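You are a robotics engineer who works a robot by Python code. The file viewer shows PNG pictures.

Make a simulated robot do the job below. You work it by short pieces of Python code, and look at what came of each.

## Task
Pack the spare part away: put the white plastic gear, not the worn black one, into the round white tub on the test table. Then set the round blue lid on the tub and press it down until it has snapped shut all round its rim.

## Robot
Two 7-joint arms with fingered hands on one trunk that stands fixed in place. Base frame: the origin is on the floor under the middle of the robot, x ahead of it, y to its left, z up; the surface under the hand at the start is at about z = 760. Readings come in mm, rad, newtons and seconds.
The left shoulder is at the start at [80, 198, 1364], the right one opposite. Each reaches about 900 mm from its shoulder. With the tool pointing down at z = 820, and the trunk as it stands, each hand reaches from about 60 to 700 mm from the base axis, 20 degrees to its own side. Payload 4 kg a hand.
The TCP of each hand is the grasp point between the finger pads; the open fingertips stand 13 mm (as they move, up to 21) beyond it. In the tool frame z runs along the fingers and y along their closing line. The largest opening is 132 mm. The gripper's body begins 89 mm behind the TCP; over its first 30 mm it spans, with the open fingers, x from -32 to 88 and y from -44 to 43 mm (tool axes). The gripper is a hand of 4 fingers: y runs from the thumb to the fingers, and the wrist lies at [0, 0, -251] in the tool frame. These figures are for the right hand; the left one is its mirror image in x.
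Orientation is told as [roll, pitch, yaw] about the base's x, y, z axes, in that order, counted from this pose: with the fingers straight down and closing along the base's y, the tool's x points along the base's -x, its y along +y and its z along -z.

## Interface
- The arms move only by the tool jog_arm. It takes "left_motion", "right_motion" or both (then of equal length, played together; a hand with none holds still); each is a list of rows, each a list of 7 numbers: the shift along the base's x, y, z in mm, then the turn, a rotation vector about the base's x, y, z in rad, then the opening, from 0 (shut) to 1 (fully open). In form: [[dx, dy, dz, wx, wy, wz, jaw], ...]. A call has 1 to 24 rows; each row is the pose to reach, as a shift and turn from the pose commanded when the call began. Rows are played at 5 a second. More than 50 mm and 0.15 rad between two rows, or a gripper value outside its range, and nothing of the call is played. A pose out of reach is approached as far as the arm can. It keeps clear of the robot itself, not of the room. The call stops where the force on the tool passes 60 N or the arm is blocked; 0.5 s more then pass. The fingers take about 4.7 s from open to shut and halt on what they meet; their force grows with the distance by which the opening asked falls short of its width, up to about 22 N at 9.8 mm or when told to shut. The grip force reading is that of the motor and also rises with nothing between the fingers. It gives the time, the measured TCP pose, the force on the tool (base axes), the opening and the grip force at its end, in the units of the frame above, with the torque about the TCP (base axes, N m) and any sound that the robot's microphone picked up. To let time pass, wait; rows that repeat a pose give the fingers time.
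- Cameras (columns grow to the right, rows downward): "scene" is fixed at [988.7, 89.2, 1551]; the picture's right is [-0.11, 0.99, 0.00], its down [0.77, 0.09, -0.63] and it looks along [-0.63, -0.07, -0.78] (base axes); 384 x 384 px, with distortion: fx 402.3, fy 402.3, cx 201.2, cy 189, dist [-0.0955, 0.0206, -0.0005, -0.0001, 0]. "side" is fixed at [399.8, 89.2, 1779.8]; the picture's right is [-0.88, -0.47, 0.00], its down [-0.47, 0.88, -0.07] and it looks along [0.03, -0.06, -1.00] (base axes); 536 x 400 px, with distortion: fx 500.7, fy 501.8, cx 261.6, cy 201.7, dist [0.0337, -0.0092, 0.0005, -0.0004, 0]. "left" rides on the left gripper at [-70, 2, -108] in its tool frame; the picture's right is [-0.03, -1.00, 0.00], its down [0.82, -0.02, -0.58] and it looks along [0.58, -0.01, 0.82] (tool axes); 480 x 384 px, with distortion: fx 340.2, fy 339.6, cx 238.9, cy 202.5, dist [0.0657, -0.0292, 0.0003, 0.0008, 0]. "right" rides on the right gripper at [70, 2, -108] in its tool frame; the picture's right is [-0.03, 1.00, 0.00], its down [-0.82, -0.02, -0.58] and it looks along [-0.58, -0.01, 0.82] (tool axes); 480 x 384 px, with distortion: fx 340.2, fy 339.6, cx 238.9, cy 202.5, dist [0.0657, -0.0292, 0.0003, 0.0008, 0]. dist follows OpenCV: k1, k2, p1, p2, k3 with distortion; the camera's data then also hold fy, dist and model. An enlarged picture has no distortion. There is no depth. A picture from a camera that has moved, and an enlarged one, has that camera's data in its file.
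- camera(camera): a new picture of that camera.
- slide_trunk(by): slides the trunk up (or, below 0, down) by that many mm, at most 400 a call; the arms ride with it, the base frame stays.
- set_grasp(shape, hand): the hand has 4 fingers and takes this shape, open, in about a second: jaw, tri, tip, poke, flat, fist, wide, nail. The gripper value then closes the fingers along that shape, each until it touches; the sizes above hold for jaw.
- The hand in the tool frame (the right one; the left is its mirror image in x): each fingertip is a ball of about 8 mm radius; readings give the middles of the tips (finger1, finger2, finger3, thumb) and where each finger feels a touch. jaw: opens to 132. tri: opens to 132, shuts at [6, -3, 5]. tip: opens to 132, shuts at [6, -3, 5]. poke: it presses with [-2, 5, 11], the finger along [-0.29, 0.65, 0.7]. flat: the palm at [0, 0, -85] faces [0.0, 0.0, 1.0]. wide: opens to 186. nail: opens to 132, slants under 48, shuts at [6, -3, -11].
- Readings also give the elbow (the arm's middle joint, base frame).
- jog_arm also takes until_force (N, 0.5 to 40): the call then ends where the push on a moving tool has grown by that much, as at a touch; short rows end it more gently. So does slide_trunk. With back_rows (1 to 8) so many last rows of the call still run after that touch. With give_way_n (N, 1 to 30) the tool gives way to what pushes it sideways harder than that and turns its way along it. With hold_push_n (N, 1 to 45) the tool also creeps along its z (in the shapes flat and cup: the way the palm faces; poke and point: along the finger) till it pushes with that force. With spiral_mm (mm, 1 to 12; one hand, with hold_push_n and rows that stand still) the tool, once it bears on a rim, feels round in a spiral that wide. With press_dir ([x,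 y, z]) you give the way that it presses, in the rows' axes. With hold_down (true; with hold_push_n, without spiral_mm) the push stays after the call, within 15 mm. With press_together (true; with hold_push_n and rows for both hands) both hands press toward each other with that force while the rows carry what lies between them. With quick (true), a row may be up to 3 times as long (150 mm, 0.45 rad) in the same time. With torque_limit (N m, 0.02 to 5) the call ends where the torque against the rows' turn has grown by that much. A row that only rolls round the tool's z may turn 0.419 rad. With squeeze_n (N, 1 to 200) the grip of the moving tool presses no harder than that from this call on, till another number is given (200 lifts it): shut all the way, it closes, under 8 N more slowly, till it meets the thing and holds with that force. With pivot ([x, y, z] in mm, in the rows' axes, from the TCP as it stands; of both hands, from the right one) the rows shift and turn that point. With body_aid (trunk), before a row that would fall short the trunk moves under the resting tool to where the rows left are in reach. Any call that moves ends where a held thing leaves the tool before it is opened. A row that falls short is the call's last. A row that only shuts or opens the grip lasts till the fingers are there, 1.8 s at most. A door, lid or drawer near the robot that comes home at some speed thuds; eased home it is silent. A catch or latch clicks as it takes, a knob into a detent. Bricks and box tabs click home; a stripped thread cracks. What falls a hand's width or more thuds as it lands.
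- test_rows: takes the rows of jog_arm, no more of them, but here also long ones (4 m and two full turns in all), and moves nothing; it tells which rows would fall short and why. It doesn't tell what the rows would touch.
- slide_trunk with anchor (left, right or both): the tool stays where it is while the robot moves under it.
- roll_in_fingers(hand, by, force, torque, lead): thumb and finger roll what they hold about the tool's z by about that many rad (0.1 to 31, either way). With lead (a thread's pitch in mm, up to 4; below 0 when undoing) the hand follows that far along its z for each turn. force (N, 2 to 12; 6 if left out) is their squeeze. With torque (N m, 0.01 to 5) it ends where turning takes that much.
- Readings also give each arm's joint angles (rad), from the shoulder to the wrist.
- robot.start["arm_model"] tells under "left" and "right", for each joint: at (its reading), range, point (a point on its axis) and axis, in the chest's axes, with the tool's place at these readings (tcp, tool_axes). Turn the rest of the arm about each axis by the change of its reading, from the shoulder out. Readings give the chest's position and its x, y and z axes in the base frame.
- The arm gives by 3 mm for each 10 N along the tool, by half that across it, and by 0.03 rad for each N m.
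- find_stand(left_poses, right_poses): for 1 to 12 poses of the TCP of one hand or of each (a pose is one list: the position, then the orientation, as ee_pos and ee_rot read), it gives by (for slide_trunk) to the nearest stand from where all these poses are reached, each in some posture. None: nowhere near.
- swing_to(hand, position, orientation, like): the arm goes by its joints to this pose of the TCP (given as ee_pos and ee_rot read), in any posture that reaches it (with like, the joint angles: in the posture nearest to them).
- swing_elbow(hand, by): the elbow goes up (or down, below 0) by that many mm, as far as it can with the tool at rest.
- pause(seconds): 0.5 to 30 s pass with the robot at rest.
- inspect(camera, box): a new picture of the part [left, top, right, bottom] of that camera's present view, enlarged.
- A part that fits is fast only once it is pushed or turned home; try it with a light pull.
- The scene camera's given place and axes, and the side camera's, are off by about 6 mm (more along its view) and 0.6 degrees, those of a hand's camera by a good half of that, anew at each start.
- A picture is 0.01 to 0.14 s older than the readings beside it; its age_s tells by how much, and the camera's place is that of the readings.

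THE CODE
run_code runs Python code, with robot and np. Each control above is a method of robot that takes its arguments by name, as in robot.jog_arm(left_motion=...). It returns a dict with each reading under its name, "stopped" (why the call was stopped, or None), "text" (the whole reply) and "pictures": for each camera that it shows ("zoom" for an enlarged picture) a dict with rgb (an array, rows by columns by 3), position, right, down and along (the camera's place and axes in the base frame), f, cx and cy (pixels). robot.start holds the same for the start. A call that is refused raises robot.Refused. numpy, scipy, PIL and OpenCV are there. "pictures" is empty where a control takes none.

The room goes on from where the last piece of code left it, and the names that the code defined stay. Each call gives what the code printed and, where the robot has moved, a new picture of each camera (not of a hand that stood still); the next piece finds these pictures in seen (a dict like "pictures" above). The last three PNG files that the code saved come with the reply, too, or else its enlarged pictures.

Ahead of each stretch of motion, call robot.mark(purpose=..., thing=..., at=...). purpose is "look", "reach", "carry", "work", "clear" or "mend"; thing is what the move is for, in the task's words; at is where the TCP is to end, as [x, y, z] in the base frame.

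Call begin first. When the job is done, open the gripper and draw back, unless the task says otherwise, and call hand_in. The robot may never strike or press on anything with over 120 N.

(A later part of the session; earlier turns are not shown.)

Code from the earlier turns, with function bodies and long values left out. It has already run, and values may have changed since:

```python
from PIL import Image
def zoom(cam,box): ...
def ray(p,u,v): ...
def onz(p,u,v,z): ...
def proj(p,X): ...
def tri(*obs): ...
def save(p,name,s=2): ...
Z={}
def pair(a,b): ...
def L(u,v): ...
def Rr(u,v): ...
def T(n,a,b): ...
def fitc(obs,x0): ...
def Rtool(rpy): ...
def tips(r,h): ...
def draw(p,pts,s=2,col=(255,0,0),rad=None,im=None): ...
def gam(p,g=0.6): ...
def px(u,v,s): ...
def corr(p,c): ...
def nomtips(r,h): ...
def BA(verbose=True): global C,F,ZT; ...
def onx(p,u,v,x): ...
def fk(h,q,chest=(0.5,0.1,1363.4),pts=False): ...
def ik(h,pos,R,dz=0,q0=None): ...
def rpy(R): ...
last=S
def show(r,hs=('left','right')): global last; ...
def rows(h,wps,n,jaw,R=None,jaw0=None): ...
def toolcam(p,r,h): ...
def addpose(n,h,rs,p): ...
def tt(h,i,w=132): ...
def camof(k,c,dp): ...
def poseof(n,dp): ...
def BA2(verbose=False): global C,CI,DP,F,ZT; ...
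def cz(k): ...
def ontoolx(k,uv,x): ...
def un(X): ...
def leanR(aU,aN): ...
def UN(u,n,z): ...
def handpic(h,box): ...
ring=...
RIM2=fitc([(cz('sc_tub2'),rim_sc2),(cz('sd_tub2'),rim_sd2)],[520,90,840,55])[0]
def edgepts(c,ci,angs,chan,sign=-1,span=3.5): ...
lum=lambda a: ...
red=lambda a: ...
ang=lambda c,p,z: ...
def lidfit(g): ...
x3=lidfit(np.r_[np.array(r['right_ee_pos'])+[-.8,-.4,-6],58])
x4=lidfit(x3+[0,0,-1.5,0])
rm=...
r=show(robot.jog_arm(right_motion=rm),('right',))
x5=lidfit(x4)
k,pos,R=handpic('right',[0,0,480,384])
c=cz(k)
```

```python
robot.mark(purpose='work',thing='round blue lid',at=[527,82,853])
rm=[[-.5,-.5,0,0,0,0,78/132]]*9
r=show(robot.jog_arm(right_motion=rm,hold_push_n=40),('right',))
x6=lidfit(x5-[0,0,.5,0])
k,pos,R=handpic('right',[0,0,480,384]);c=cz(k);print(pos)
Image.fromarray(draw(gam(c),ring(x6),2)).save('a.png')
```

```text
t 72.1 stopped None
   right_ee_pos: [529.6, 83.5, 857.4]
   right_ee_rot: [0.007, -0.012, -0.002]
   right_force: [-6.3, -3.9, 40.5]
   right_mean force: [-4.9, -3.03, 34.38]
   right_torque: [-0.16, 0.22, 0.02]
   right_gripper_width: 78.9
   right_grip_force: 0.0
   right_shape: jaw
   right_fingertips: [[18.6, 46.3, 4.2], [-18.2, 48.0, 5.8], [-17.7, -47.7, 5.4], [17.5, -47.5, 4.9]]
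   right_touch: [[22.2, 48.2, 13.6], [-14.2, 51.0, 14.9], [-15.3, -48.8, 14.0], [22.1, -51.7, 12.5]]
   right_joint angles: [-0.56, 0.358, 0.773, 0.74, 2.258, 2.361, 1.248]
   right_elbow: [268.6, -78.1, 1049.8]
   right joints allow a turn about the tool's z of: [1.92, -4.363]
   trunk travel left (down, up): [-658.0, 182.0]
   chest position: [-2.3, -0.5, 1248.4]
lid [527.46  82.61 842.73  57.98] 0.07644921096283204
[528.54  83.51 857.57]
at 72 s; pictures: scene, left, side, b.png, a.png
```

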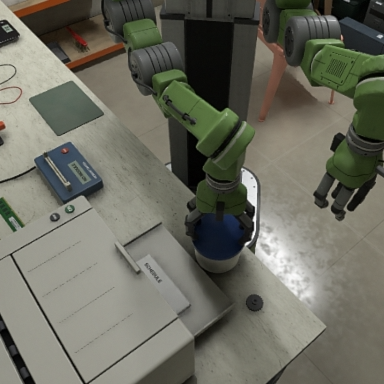

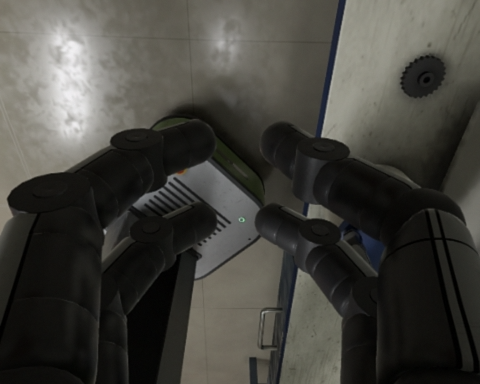

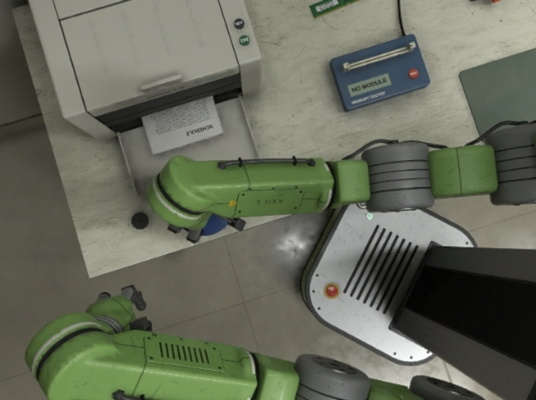

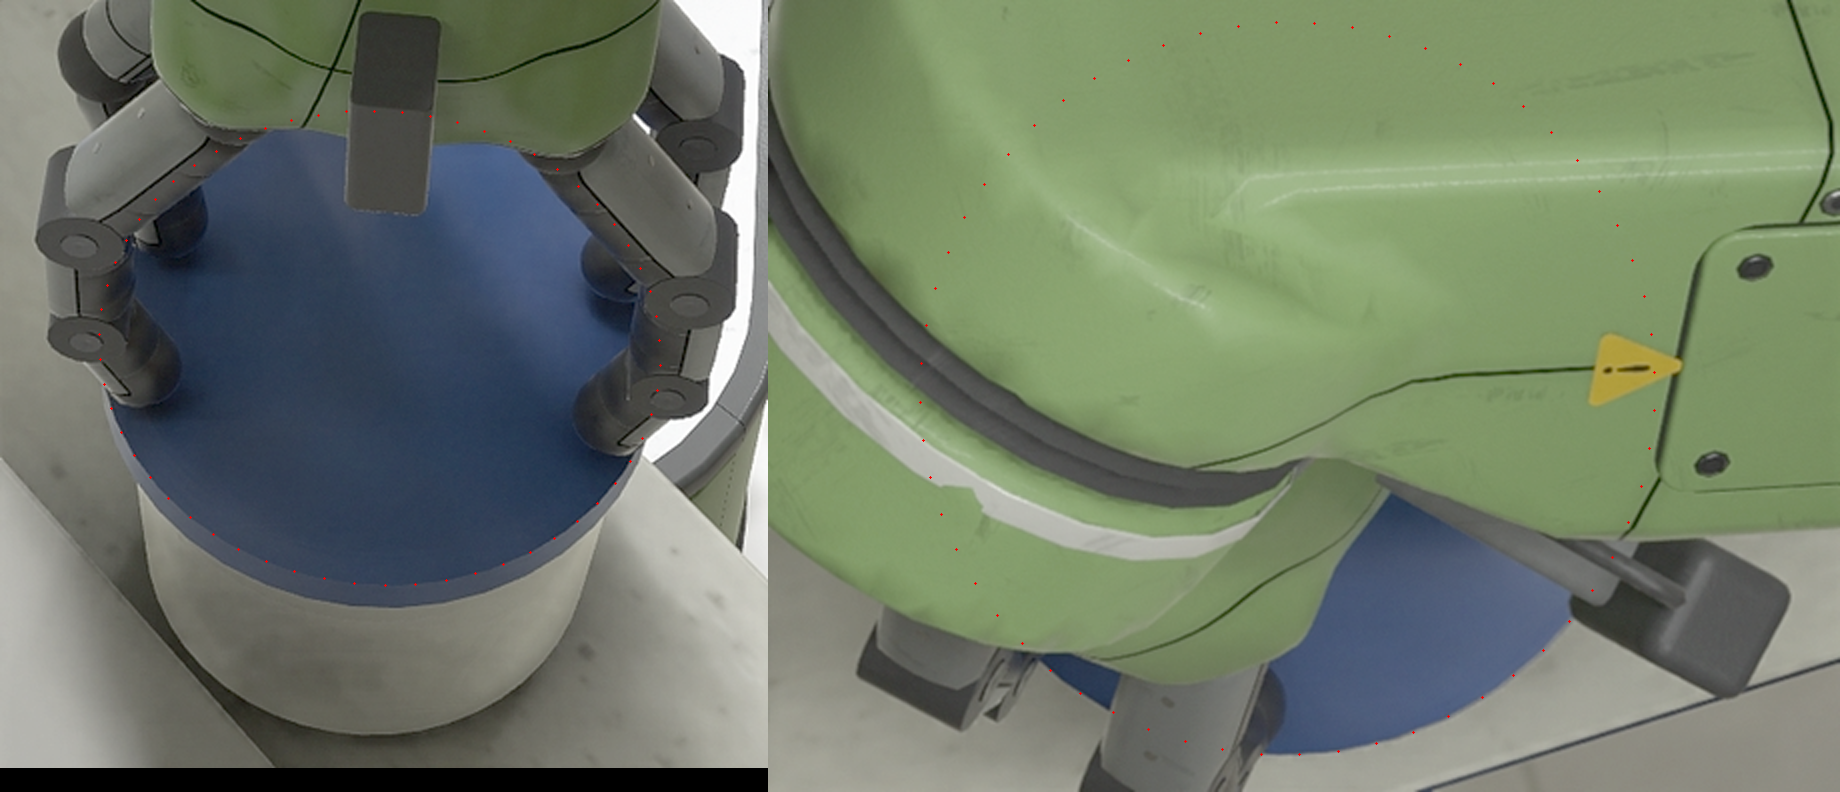

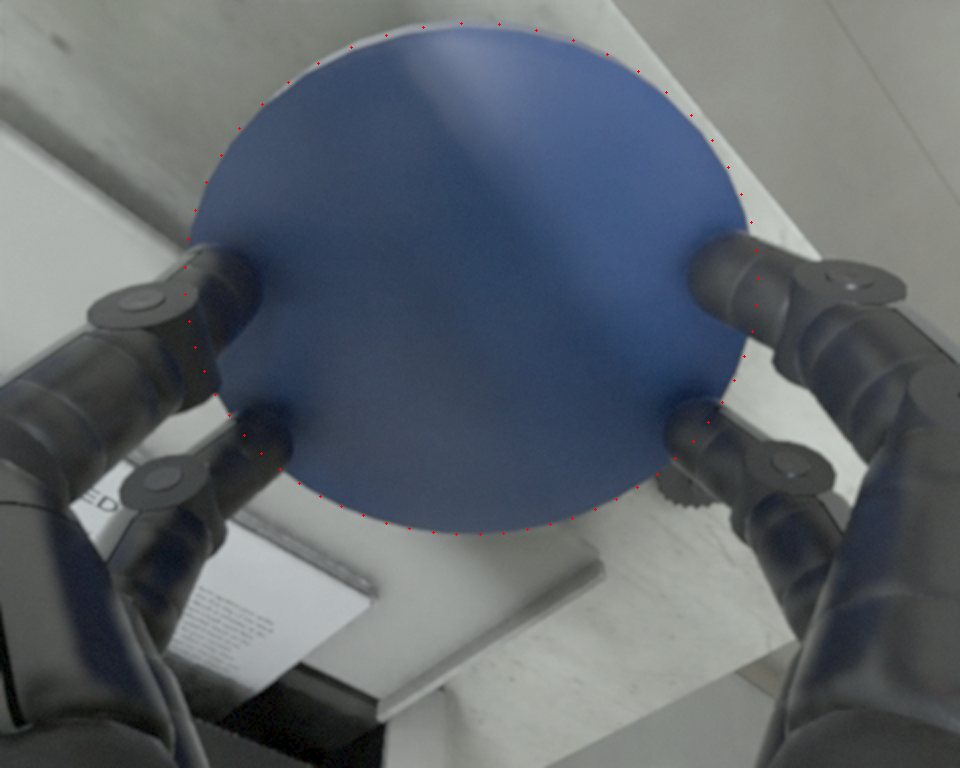

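```python
robot.mark(purpose='work',thing='round blue lid',at=[527,82,857])
rm=[[0,0,z,0,0,0,78/132] for z in (6,14,20)]
print(robot.test_rows(right_motion=[[0,0,0,0,0,0,78/132]])['text'])
```

```text
every row is in reach
right fingertips at the last pose, as now bent (base frame): [[509.0, 129.0, 831.0], [545.0, 131.0, 830.0], [545.0, 35.0, 831.0], [509.0, 36.0, 831.0]]
at 72 s; pictures: scene, side
```

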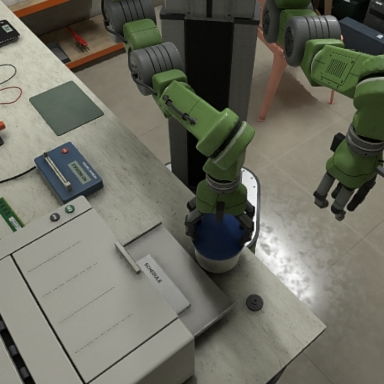

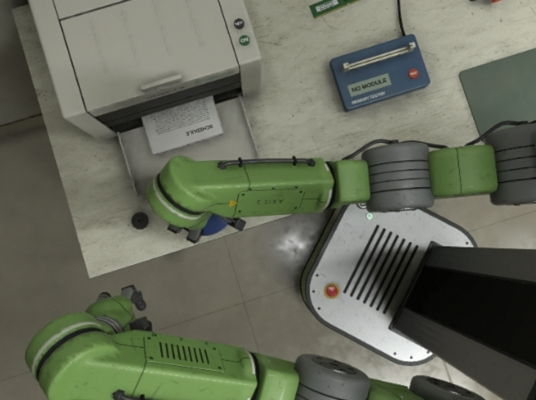

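```python
rm=[[0,0,z,0,0,0,78/132] for z in (9,20,28)]+[[0,0,30,0,0,a,78/132] for a in (.05,.3,.63,.96,1.27,1.49,1.571)]
r=show(robot.jog_arm(right_motion=rm),('right',))
x7=lidfit(x6+[0,0,.4,0])
if r['stopped'] is None:
    d=x6[:2]-np.array(r['right_ee_pos'][:2])-[1,0];dz=859.5-r['right_ee_pos'][2];print(d,dz)
    rm=[[float(d[0]*a),float(d[1]*a),float(dz*a),0,0,0,78/132] for a in [.6]+[1]*9]
    r=show(robot.jog_arm(right_motion=rm,hold_push_n=44),('right',))
```

```text
t 74.6 stopped None
   right_ee_pos: [527.2, 82.1, 865.7]
   right_ee_rot: [0.002, 0.003, 1.568]
   right_force: [0.7, -0.1, 0.9]
   right_torque: [-0.01, -0.01, 0.0]
   right_gripper_width: 79.0
   right_grip_force: 0.0
   right_shape: jaw
   right_fingertips: [[17.9, 47.2, 4.9], [-17.5, 47.6, 5.1], [-17.9, -47.2, 5.8], [17.5, -47.5, 4.9]]
   right_joint angles: [-0.562, 0.298, 1.021, 0.489, 2.313, 2.281, -0.265]
   right_elbow: [267.2, -78.7, 1079.7]
   right joints allow a turn about the tool's z of: [3.665, -2.793]
   trunk travel left (down, up): [-658.0, 182.0]
   chest position: [3.4, 0.8, 1249.0]
lid [527.41  83.2  842.88  58.06] 0.1982095788251738
[-0.74  0.51] -6.2000000000000455
t 77.1 stopped None
   right_ee_pos: [528.7, 85.7, 858.0]
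   right_ee_rot: [-0.001, -0.006, 1.567]
   right_force: [-5.4, -7.5, 43.6]
   right_mean force: [-3.19, -6.47, 40.27]
   right_torque: [-0.14, 0.65, 0.04]
   right_gripper_width: 79.2
   right_grip_force: 0.1
   right_shape: jaw
   right_fingertips: [[17.5, 47.7, 4.8], [-17.8, 47.9, 5.3], [-18.2, -46.1, 5.1], [18.3, -47.7, 4.8]]
   right_touch: [[21.4, 49.8, 14.3], [-16.6, 49.5, 14.4], [-16.9, -48.1, 14.2], -]
   right_joint angles: [-0.559, 0.33, 0.956, 0.499, 2.349, 2.238, -0.236]
   right_elbow: [272.7, -78.7, 1077.2]
   right joints allow a turn about the tool's z of: [3.316, -2.793]
   trunk travel left (down, up): [-658.0, 182.0]
   chest position: [-1.6, -1.3, 1248.7]
at 77 s; pictures: scene, right, side, b.png
```

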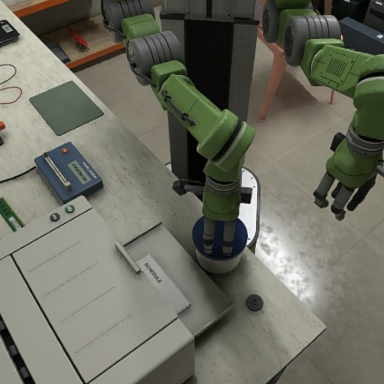

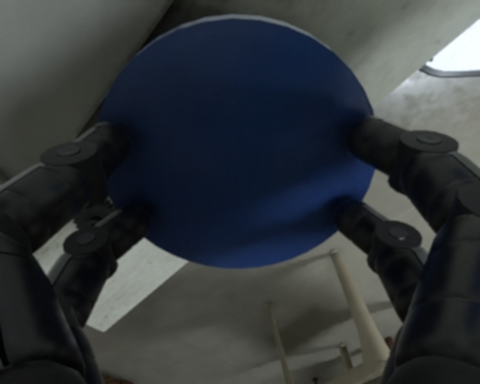

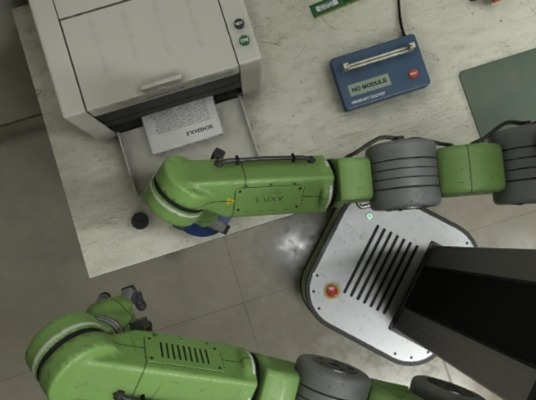

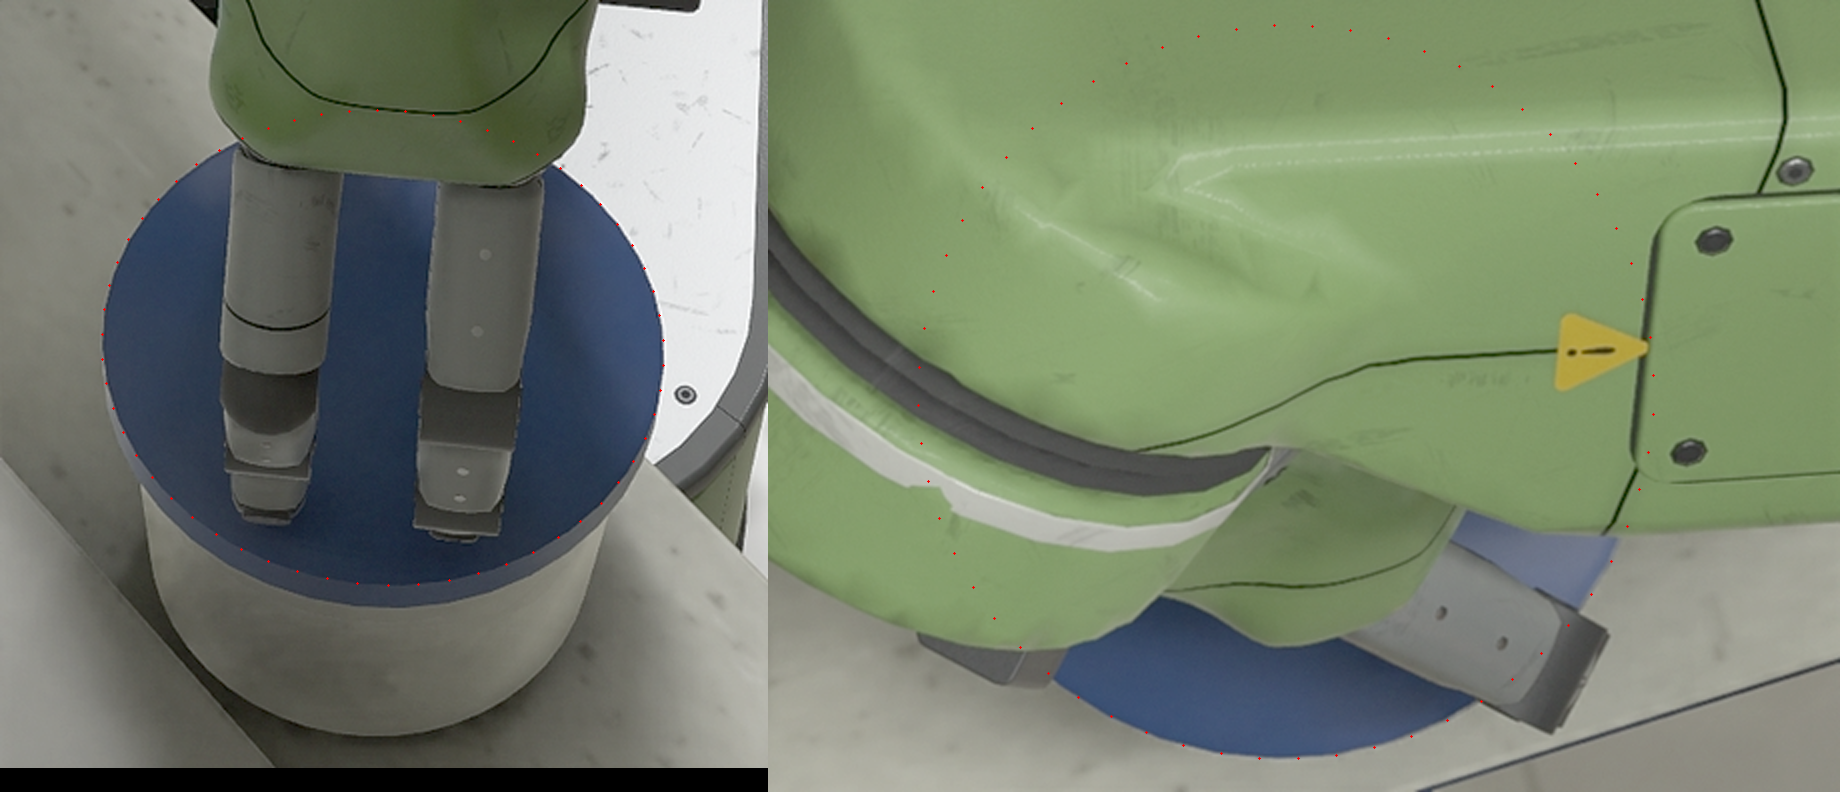

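```python
import re,json
def cmdpos(h,j):
    t=robot.test_rows(**{h+'_motion':[[0,0,0,0,0,0,j]]})['text']
    T=np.array(json.loads(re.search(r'\[\[.*\]\]',t).group(0)))
    return T.mean(0)-Rtool(last[h+'_ee_rot'])@np.mean(last[h+'_fingertips'],0)
pc=cmdpos('right',78/132);x8=lidfit(x7+[1,1.5,0,0]);print(pc)
d=x8[:2]-pc[:2];up=864-pc[2];print(d,up)
robot.mark(purpose='work',thing='round blue lid',at=[float(x8[0]),float(x8[1]),853])
rm=[[0,0,up*.35,0,0,0,78/132],[0,0,up*.7,0,0,0,78/132],[d[0]*.5,d[1]*.5,up,0,0,0,78/132],[d[0],d[1],up+3,0,0,0,78/132],[d[0],d[1],up+3,0,0,0,126/132]]+[[d[0],d[1],z-pc[2],0,0,0,126/132] for z in (863,856,850,847)]
rm=[[float(a) for a in q] for q in rm]
if np.linalg.norm(d)<6 and 15<up<45:
    r=show(robot.jog_arm(right_motion=rm),('right',))
    x9=lidfit(x8);before=zoom('scene',[186,220,252,286])
```

```text
lid [528.18  85.24 842.53  58.03] 0.26593668543623517
[525.69  83.67 832.75]
[2.49 1.58] 31.249942506059824
t 80.2 stopped None
   right_ee_pos: [529.3, 85.3, 847.4]
   right_ee_rot: [-0.002, 0.002, 1.572]
   right_force: [0.9, -0.3, 0.6]
   right_torque: [0.01, 0.02, -0.03]
   right_gripper_width: 125.9
   right_grip_force: 0.1
   right_shape: jaw
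   right_fingertips: [[17.6, 70.3, 4.5], [-18.9, 70.5, 4.8], [-17.8, -70.8, 4.5], [19.7, -71.0, 4.9]]
   right_joint angles: [-0.564, 0.302, 0.958, 0.522, 2.346, 2.227, -0.236]
   right_elbow: [267.4, -80.8, 1071.9]
   right joints allow a turn about the tool's z of: [3.491, -2.793]
   trunk travel left (down, up): [-658.0, 182.0]
   chest position: [2.9, 1.2, 1249.5]
lid [531.45  84.34 846.79  58.97] 1.1243326587494258
at 80 s; pictures: scene, right, left, side, b.png
```

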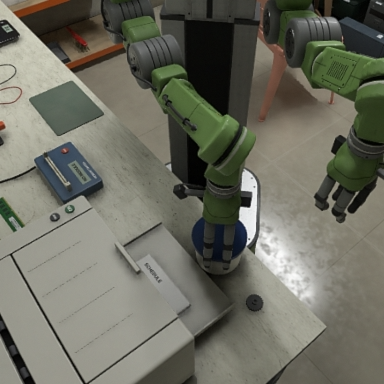

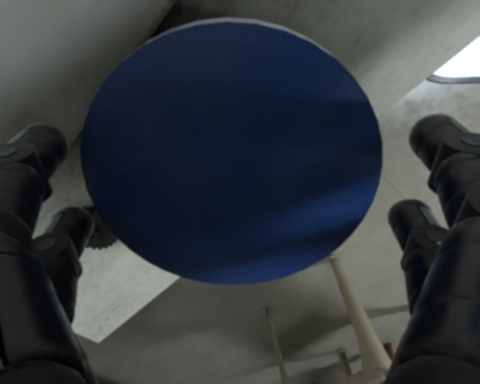

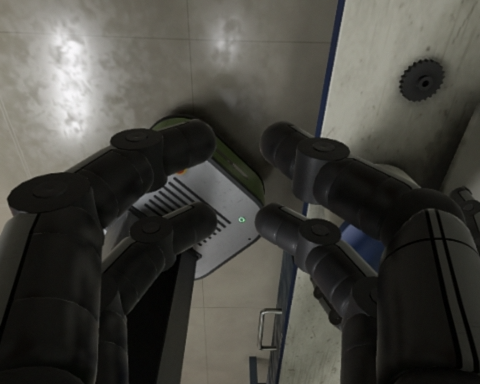

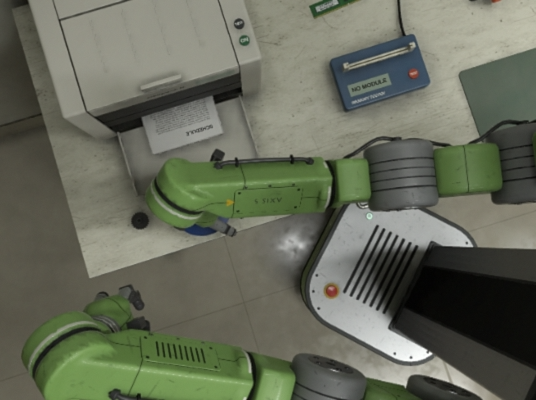

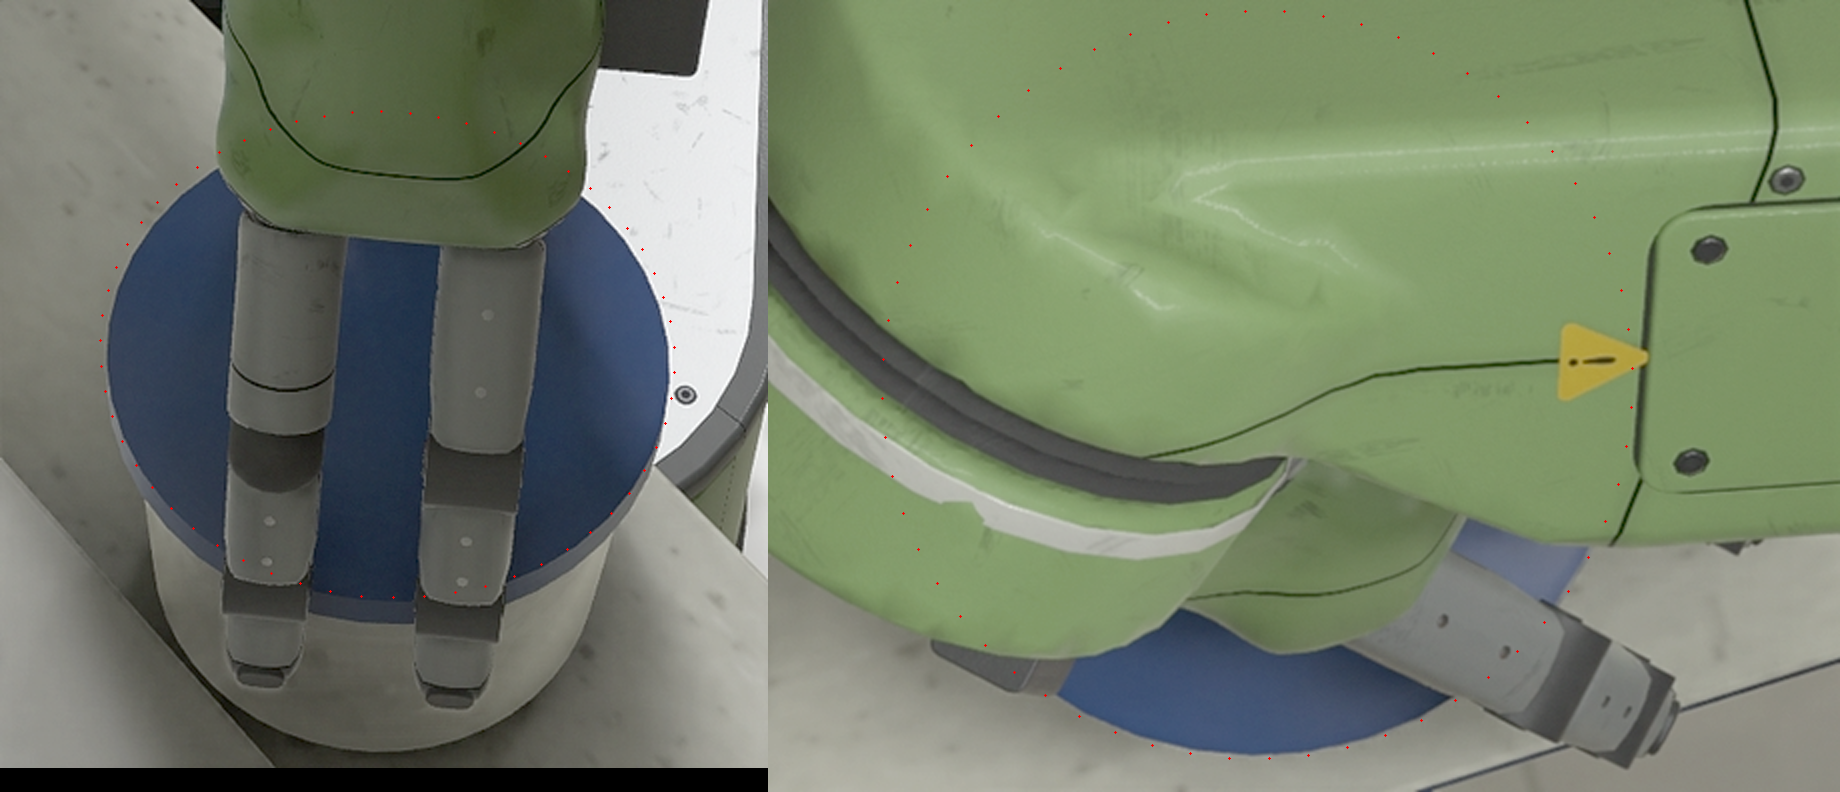

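```python
rm=[[1,-.5,-.5,0,0,0,118/132],[1.6,-.8,-.5,0,0,0,112/132],[1.6,-.8,-.5,0,0,0,98/132]]
r=show(robot.jog_arm(right_motion=rm,squeeze_n=10),('right',))
before=zoom('scene',[186,220,252,286])
if r['stopped'] is None and r['right_grip_force']>5:
    r=show(robot.jog_arm(right_motion=[[0,0,z,0,0,0,98/132] for z in (2,5,8,10)],until_force=12),('right',))
    after=zoom('scene',[186,220,252,286])
    save(pair(gam(before),gam(after)),'a.png')
```

```text
t 81.9 stopped None
   right_ee_pos: [530.4, 84.9, 846.8]
   right_ee_rot: [-0.002, 0.002, 1.572]
   right_force: [-0.3, 1.4, 0.8]
   right_torque: [0.03, 0.0, -0.03]
   right_gripper_width: 107.7
   right_grip_force: 10.4
   right_shape: jaw
   right_fingertips: [[18.1, 59.8, 5.5], [-17.9, 59.1, 6.3], [-17.7, -60.4, 5.6], [19.2, -60.8, 5.7]]
   right_touch: [[16.8, 53.7, 6.0], [-16.8, 54.3, 5.4], [-17.3, -55.2, 4.7], [17.0, -55.4, 4.0]]
   right_joint angles: [-0.562, 0.312, 0.946, 0.52, 2.351, 2.22, -0.232]
   right_elbow: [268.2, -78.8, 1071.8]
   right joints allow a turn about the tool's z of: [3.491, -2.793]
   trunk travel left (down, up): [-658.0, 182.0]
   chest position: [2.9, 1.3, 1249.5]
t 83.1 stopped None
   right_ee_pos: [530.5, 83.9, 856.6]
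   right_ee_rot: [-0.002, 0.002, 1.572]
   right_force: [0.1, -0.5, -0.3]
   right_torque: [0.0, 0.02, 0.01]
   right_gripper_width: 107.4
   right_grip_force: 10.1
   right_shape: jaw
   right_fingertips: [[18.1, 59.8, 5.5], [-17.9, 59.1, 6.3], [-18.2, -59.5, 6.2], [19.2, -60.8, 5.7]]
   right_touch: [[16.8, 53.7, 6.2], [-17.3, 53.7, 6.9], [-16.7, -54.8, 5.1], [17.3, -55.3, 4.4]]
   right_joint angles: [-0.56, 0.314, 0.972, 0.511, 2.332, 2.25, -0.251]
   right_elbow: [270.9, -79.2, 1075.1]
   right joints allow a turn about the tool's z of: [3.491, -2.793]
   trunk travel left (down, up): [-658.0, 182.0]
   chest position: [2.9, 1.3, 1249.5]
at 83 s; pictures: scene, right, side, a.png
```

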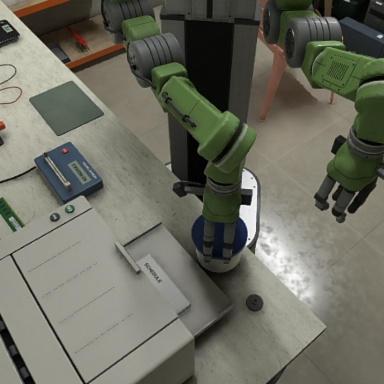

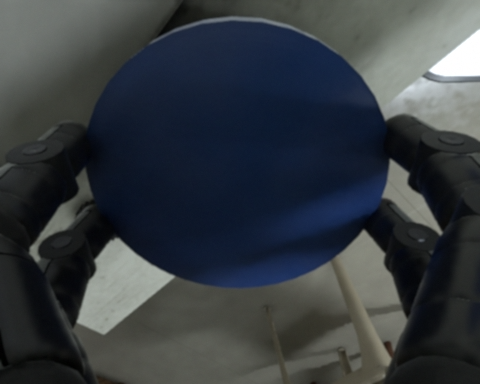

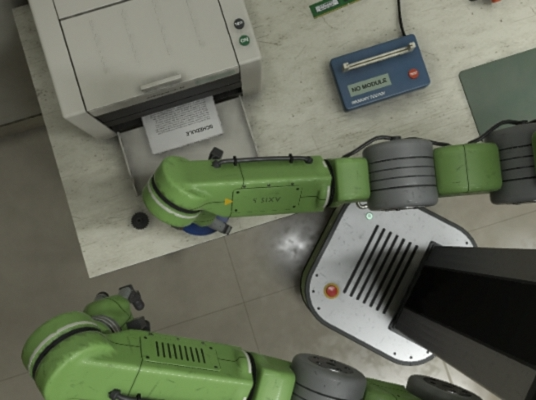

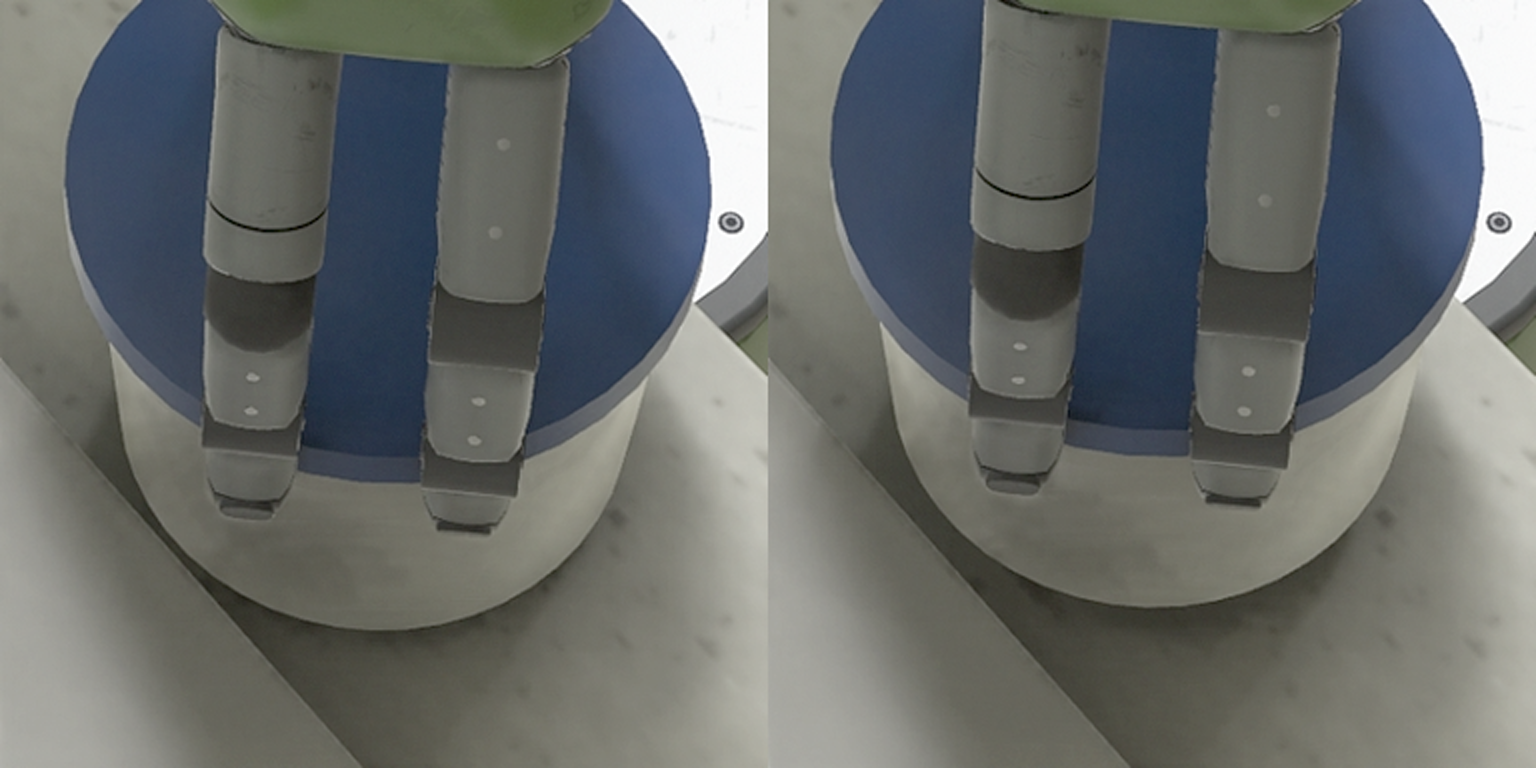

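```python
robot.mark(purpose='carry',thing='round white tub',at=[528.5,84,846.5])
r=show(robot.jog_arm(right_motion=[[x,0,z,0,0,0,98/132] for x,z in ((-.7,-3),(-1.5,-6),(-1.5,-8.5),(-1.5,-10),(-1.5,-11.2),(-1.5,-12.2))],until_force=3),('right',))
if r['right_ee_pos'][2]<848.5:
    robot.mark(purpose='clear',thing='round blue lid',at=[450,-50,925])
    rm=[[0,0,0,0,0,0,1]]+[[x,y,z,0,0,0,1] for x,y,z in ((0,0,5),(0,0,17),(-2,-2,35),(-9,-12,54),(-24,-36,68),(-43,-68,76),(-61,-100,78),(-73,-124,78),(-78,-134,78))]
    t=robot.test_rows(right_motion=rm)['text'];print(t)
    if t.startswith('every'):
        r=show(robot.jog_arm(right_motion=rm))
        xf=lidfit(np.array([528.5,84,843,58]))
        save(pair(gam(zoom('scene',[150,190,290,330])),gam(zoom('side',[90,140,270,275]))),'a.png')
        print('black',un(onz(cz('sd_gear'),*px(641,657,2),772)))
        save(pair(Z['sd_gear'],zoom('side',[85,165,175,232])),'c.png',1)
```

```text
t 85.2 stopped stopped in row 6 (right hand): the force on the tool changed by as much as was asked; the commanded pose now lies on the row's line, as far along as the tool got
   right_ee_pos: [530.4, 85.3, 846.6]
   right_ee_rot: [-0.002, 0.002, 1.572]
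   right_force: [0.3, -0.5, 0.8]
   right_torque: [-0.03, -0.04, -0.02]
   right_gripper_width: 107.4
   right_grip_force: 10.2
   right_shape: jaw
   right_fingertips: [[18.1, 59.8, 5.5], [-17.9, 59.1, 6.3], [-18.2, -59.5, 6.2], [19.2, -60.8, 5.7]]
   right_touch: [[16.6, 54.0, 6.1], [-17.0, 54.3, 6.3], [-17.7, -55.0, 5.4], [16.7, -55.0, 4.6]]
   right_joint angles: [-0.564, 0.312, 0.944, 0.524, 2.347, 2.224, -0.232]
   right_elbow: [266.1, -79.5, 1066.3]
   right joints allow a turn about the tool's z of: [3.491, -2.793]
   trunk travel left (down, up): [-658.0, 182.0]
   chest position: [2.8, 1.3, 1249.5]
   stopped in row 6 (right hand): the force on the tool changed by as much as was asked; the commanded pose now lies on the row's line, as far along as the tool got
every row is in reach
right fingertips at the last pose, as now bent (base frame): [[392.0, -67.0, 918.0], [392.0, -31.0, 918.0], [511.0, -31.0, 918.0], [512.0, -68.0, 918.0]]
t 89.2 stopped None
   left_ee_pos: [526.8, 296.6, 972.0]
   left_ee_rot: [-0.007, -0.005, 0.789]
   left_force: [0.8, 1.1, 0.7]
   left_torque: [-0.01, -0.02, -0.01]
   left_gripper_width: 15.7
   left_grip_force: 0.1
   left_shape: jaw
   left_fingertips: [[-18.3, 15.9, 4.3], [18.5, 16.2, 4.6], [18.4, -16.1, 5.2], [-17.9, -15.8, 5.6]]
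   left_joint angles: [0.216, -0.01, 1.658, 0.368, 2.009, 2.683, -2.133]
   left_elbow: [238.9, 230.8, 1123.5]
   right_ee_pos: [450.2, -50.6, 925.9]
   right_ee_rot: [-0.001, 0.0, 1.572]
   right_force: [0.1, -0.1, -0.5]
   right_torque: [0.0, 0.02, 0.01]
   right_gripper_width: 131.8
   right_grip_force: 0.1
   right_shape: jaw
   right_fingertips: [[17.4, 74.0, 5.5], [-18.2, 73.9, 4.6], [-18.1, -74.6, 6.6], [19.5, -74.0, 4.7]]
   right_joint angles: [-0.38, -0.401, 1.681, 0.742, 1.977, 2.716, -0.785]
   right_elbow: [179.0, -157.5, 1077.4]
   right joints allow a turn about the tool's z of: [3.84, -2.094]
   trunk travel left (down, up): [-658.0, 182.0]
   chest position: [3.3, 0.3, 1245.4]
lid [531.05  81.39 852.09  61.33] 1.1328246667113484
black [-80.21 -17.18 772.  ]
at 89 s; pictures: scene, right, side, b.png, a.png, c.png
```

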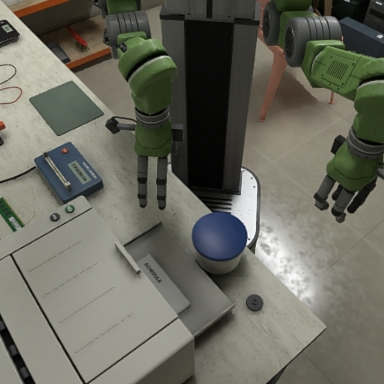

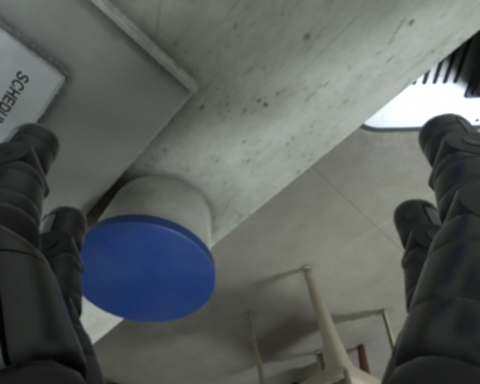

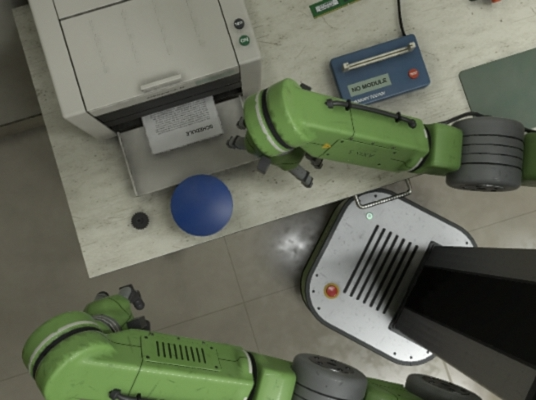

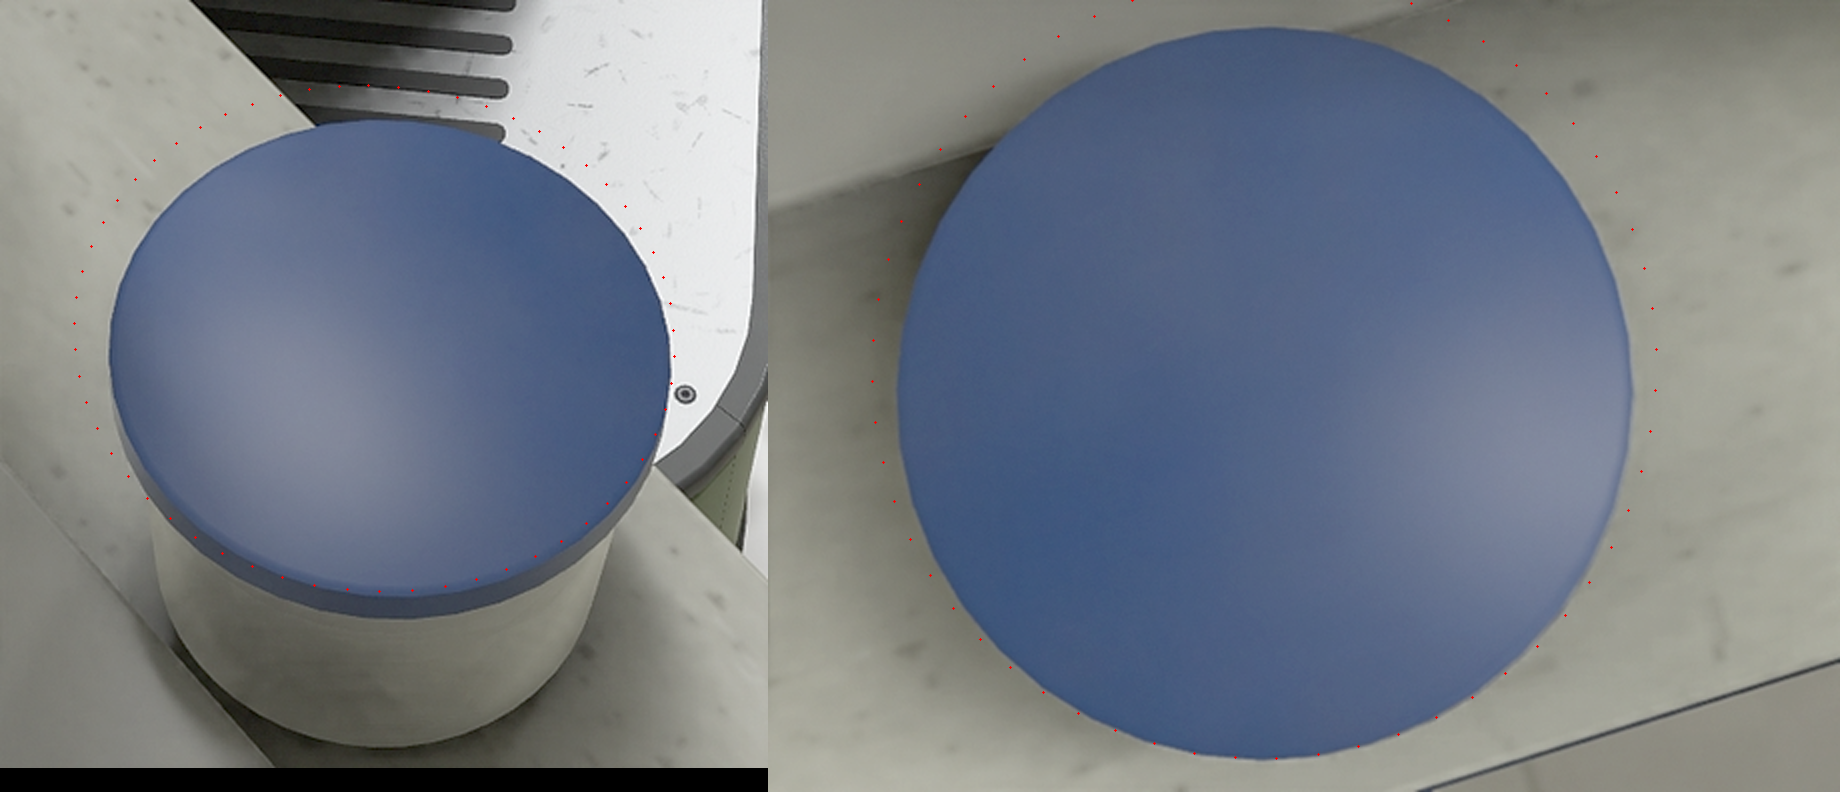

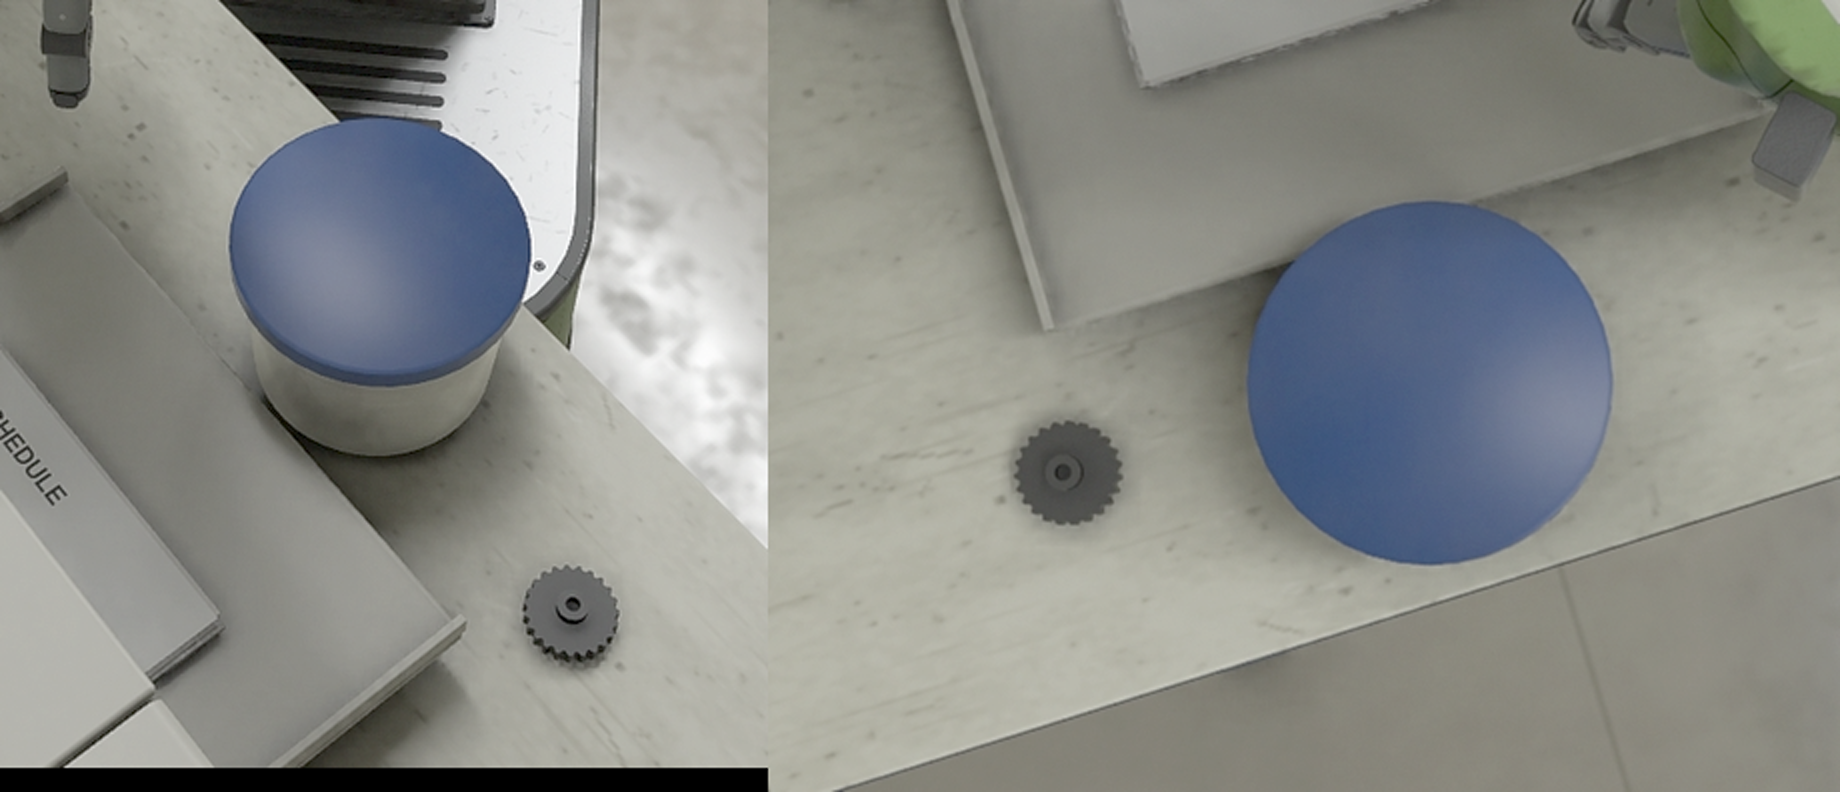

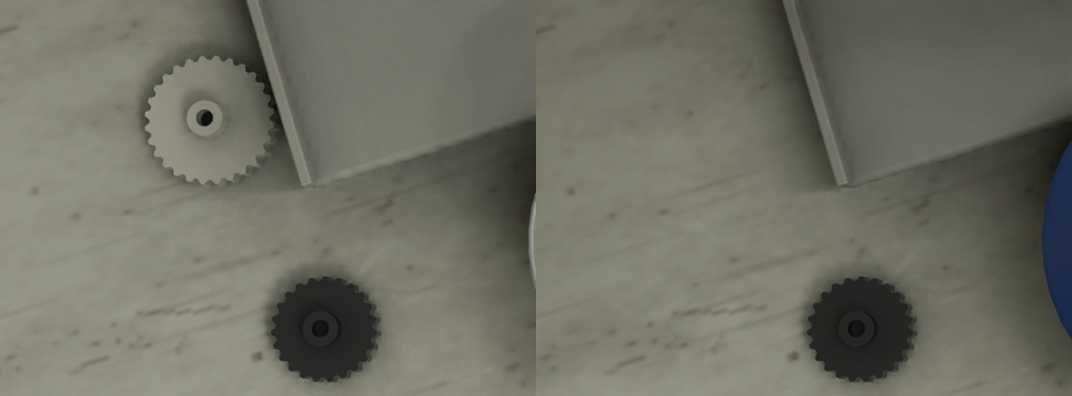

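```python
scp=[L(*a) for a in [(109,350),(388,120),(671,370),(392,596)]]
sdp=[Rr(*a) for a in [(898,392),(1268,27),(1633,394),(1265,760)]]
print(fitc([(cz('sc_tub3'),scp),(cz('sd_tub3'),sdp)],[528.5,84,843,58]))
robot.mark(purpose='clear',thing='round white tub',at=[float(a) for a in last['left_ee_pos']])
r=show(robot.jog_arm(left_motion=[[0,0,0,0,0,0,1]]),('left',))
save(gam(zoom('right',[60,165,260,325])),'a.png')
```

```text
(array([530.04,  84.96, 843.16,  57.98]), np.float64(0.024149228703019755))
t 91.5 stopped None
   left_ee_pos: [527.6, 295.1, 972.4]
   left_ee_rot: [-0.007, -0.005, 0.789]
   left_force: [0.1, -0.6, 0.0]
   left_mean force: [-0.21, -0.08, -0.03]
   left_torque: [0.0, -0.02, -0.01]
   left_gripper_width: 131.2
   left_grip_force: 0.0
   left_shape: jaw
   left_fingertips: [[-17.9, 74.2, 4.9], [18.0, 73.8, 4.8], [17.6, -74.0, 4.8], [-18.2, -73.9, 4.9]]
   left_joint angles: [0.216, -0.009, 1.656, 0.368, 2.009, 2.684, -2.133]
   left_elbow: [239.6, 229.8, 1123.5]
   left joints allow a turn about the tool's z of: [0.873, -5.236]
   trunk travel left (down, up): [-658.0, 182.0]
   chest position: [3.3, 0.4, 1245.5]
at 91 s; pictures: scene, left, side, a.png
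```

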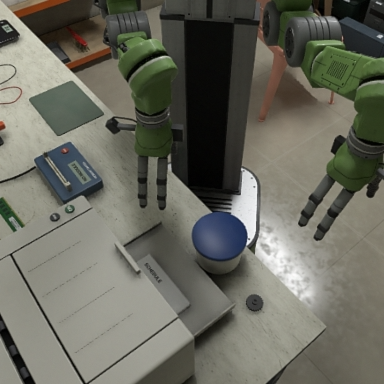

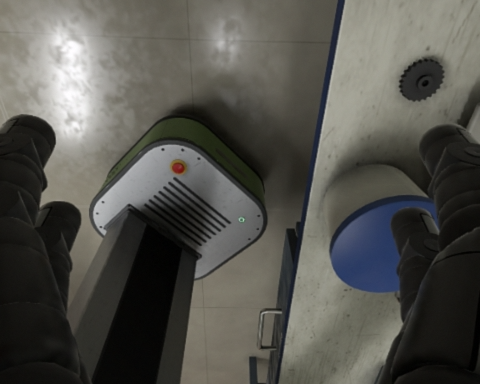

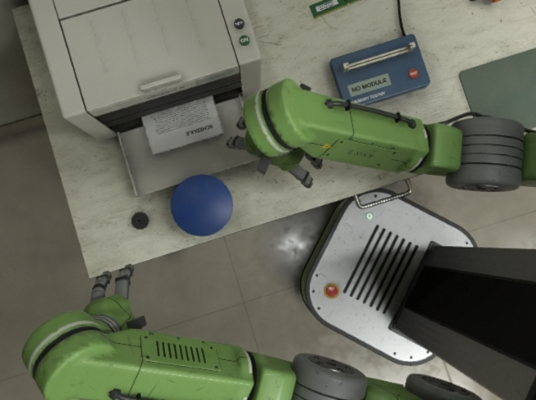

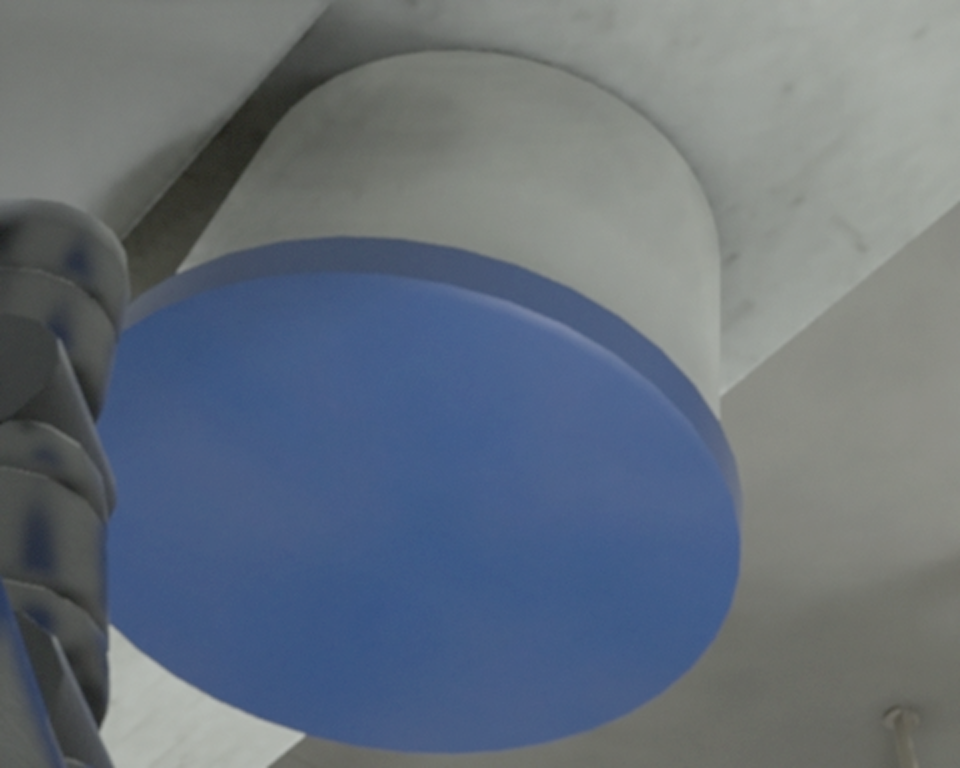

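Request:
hand_in()

```text
Handed in.
```

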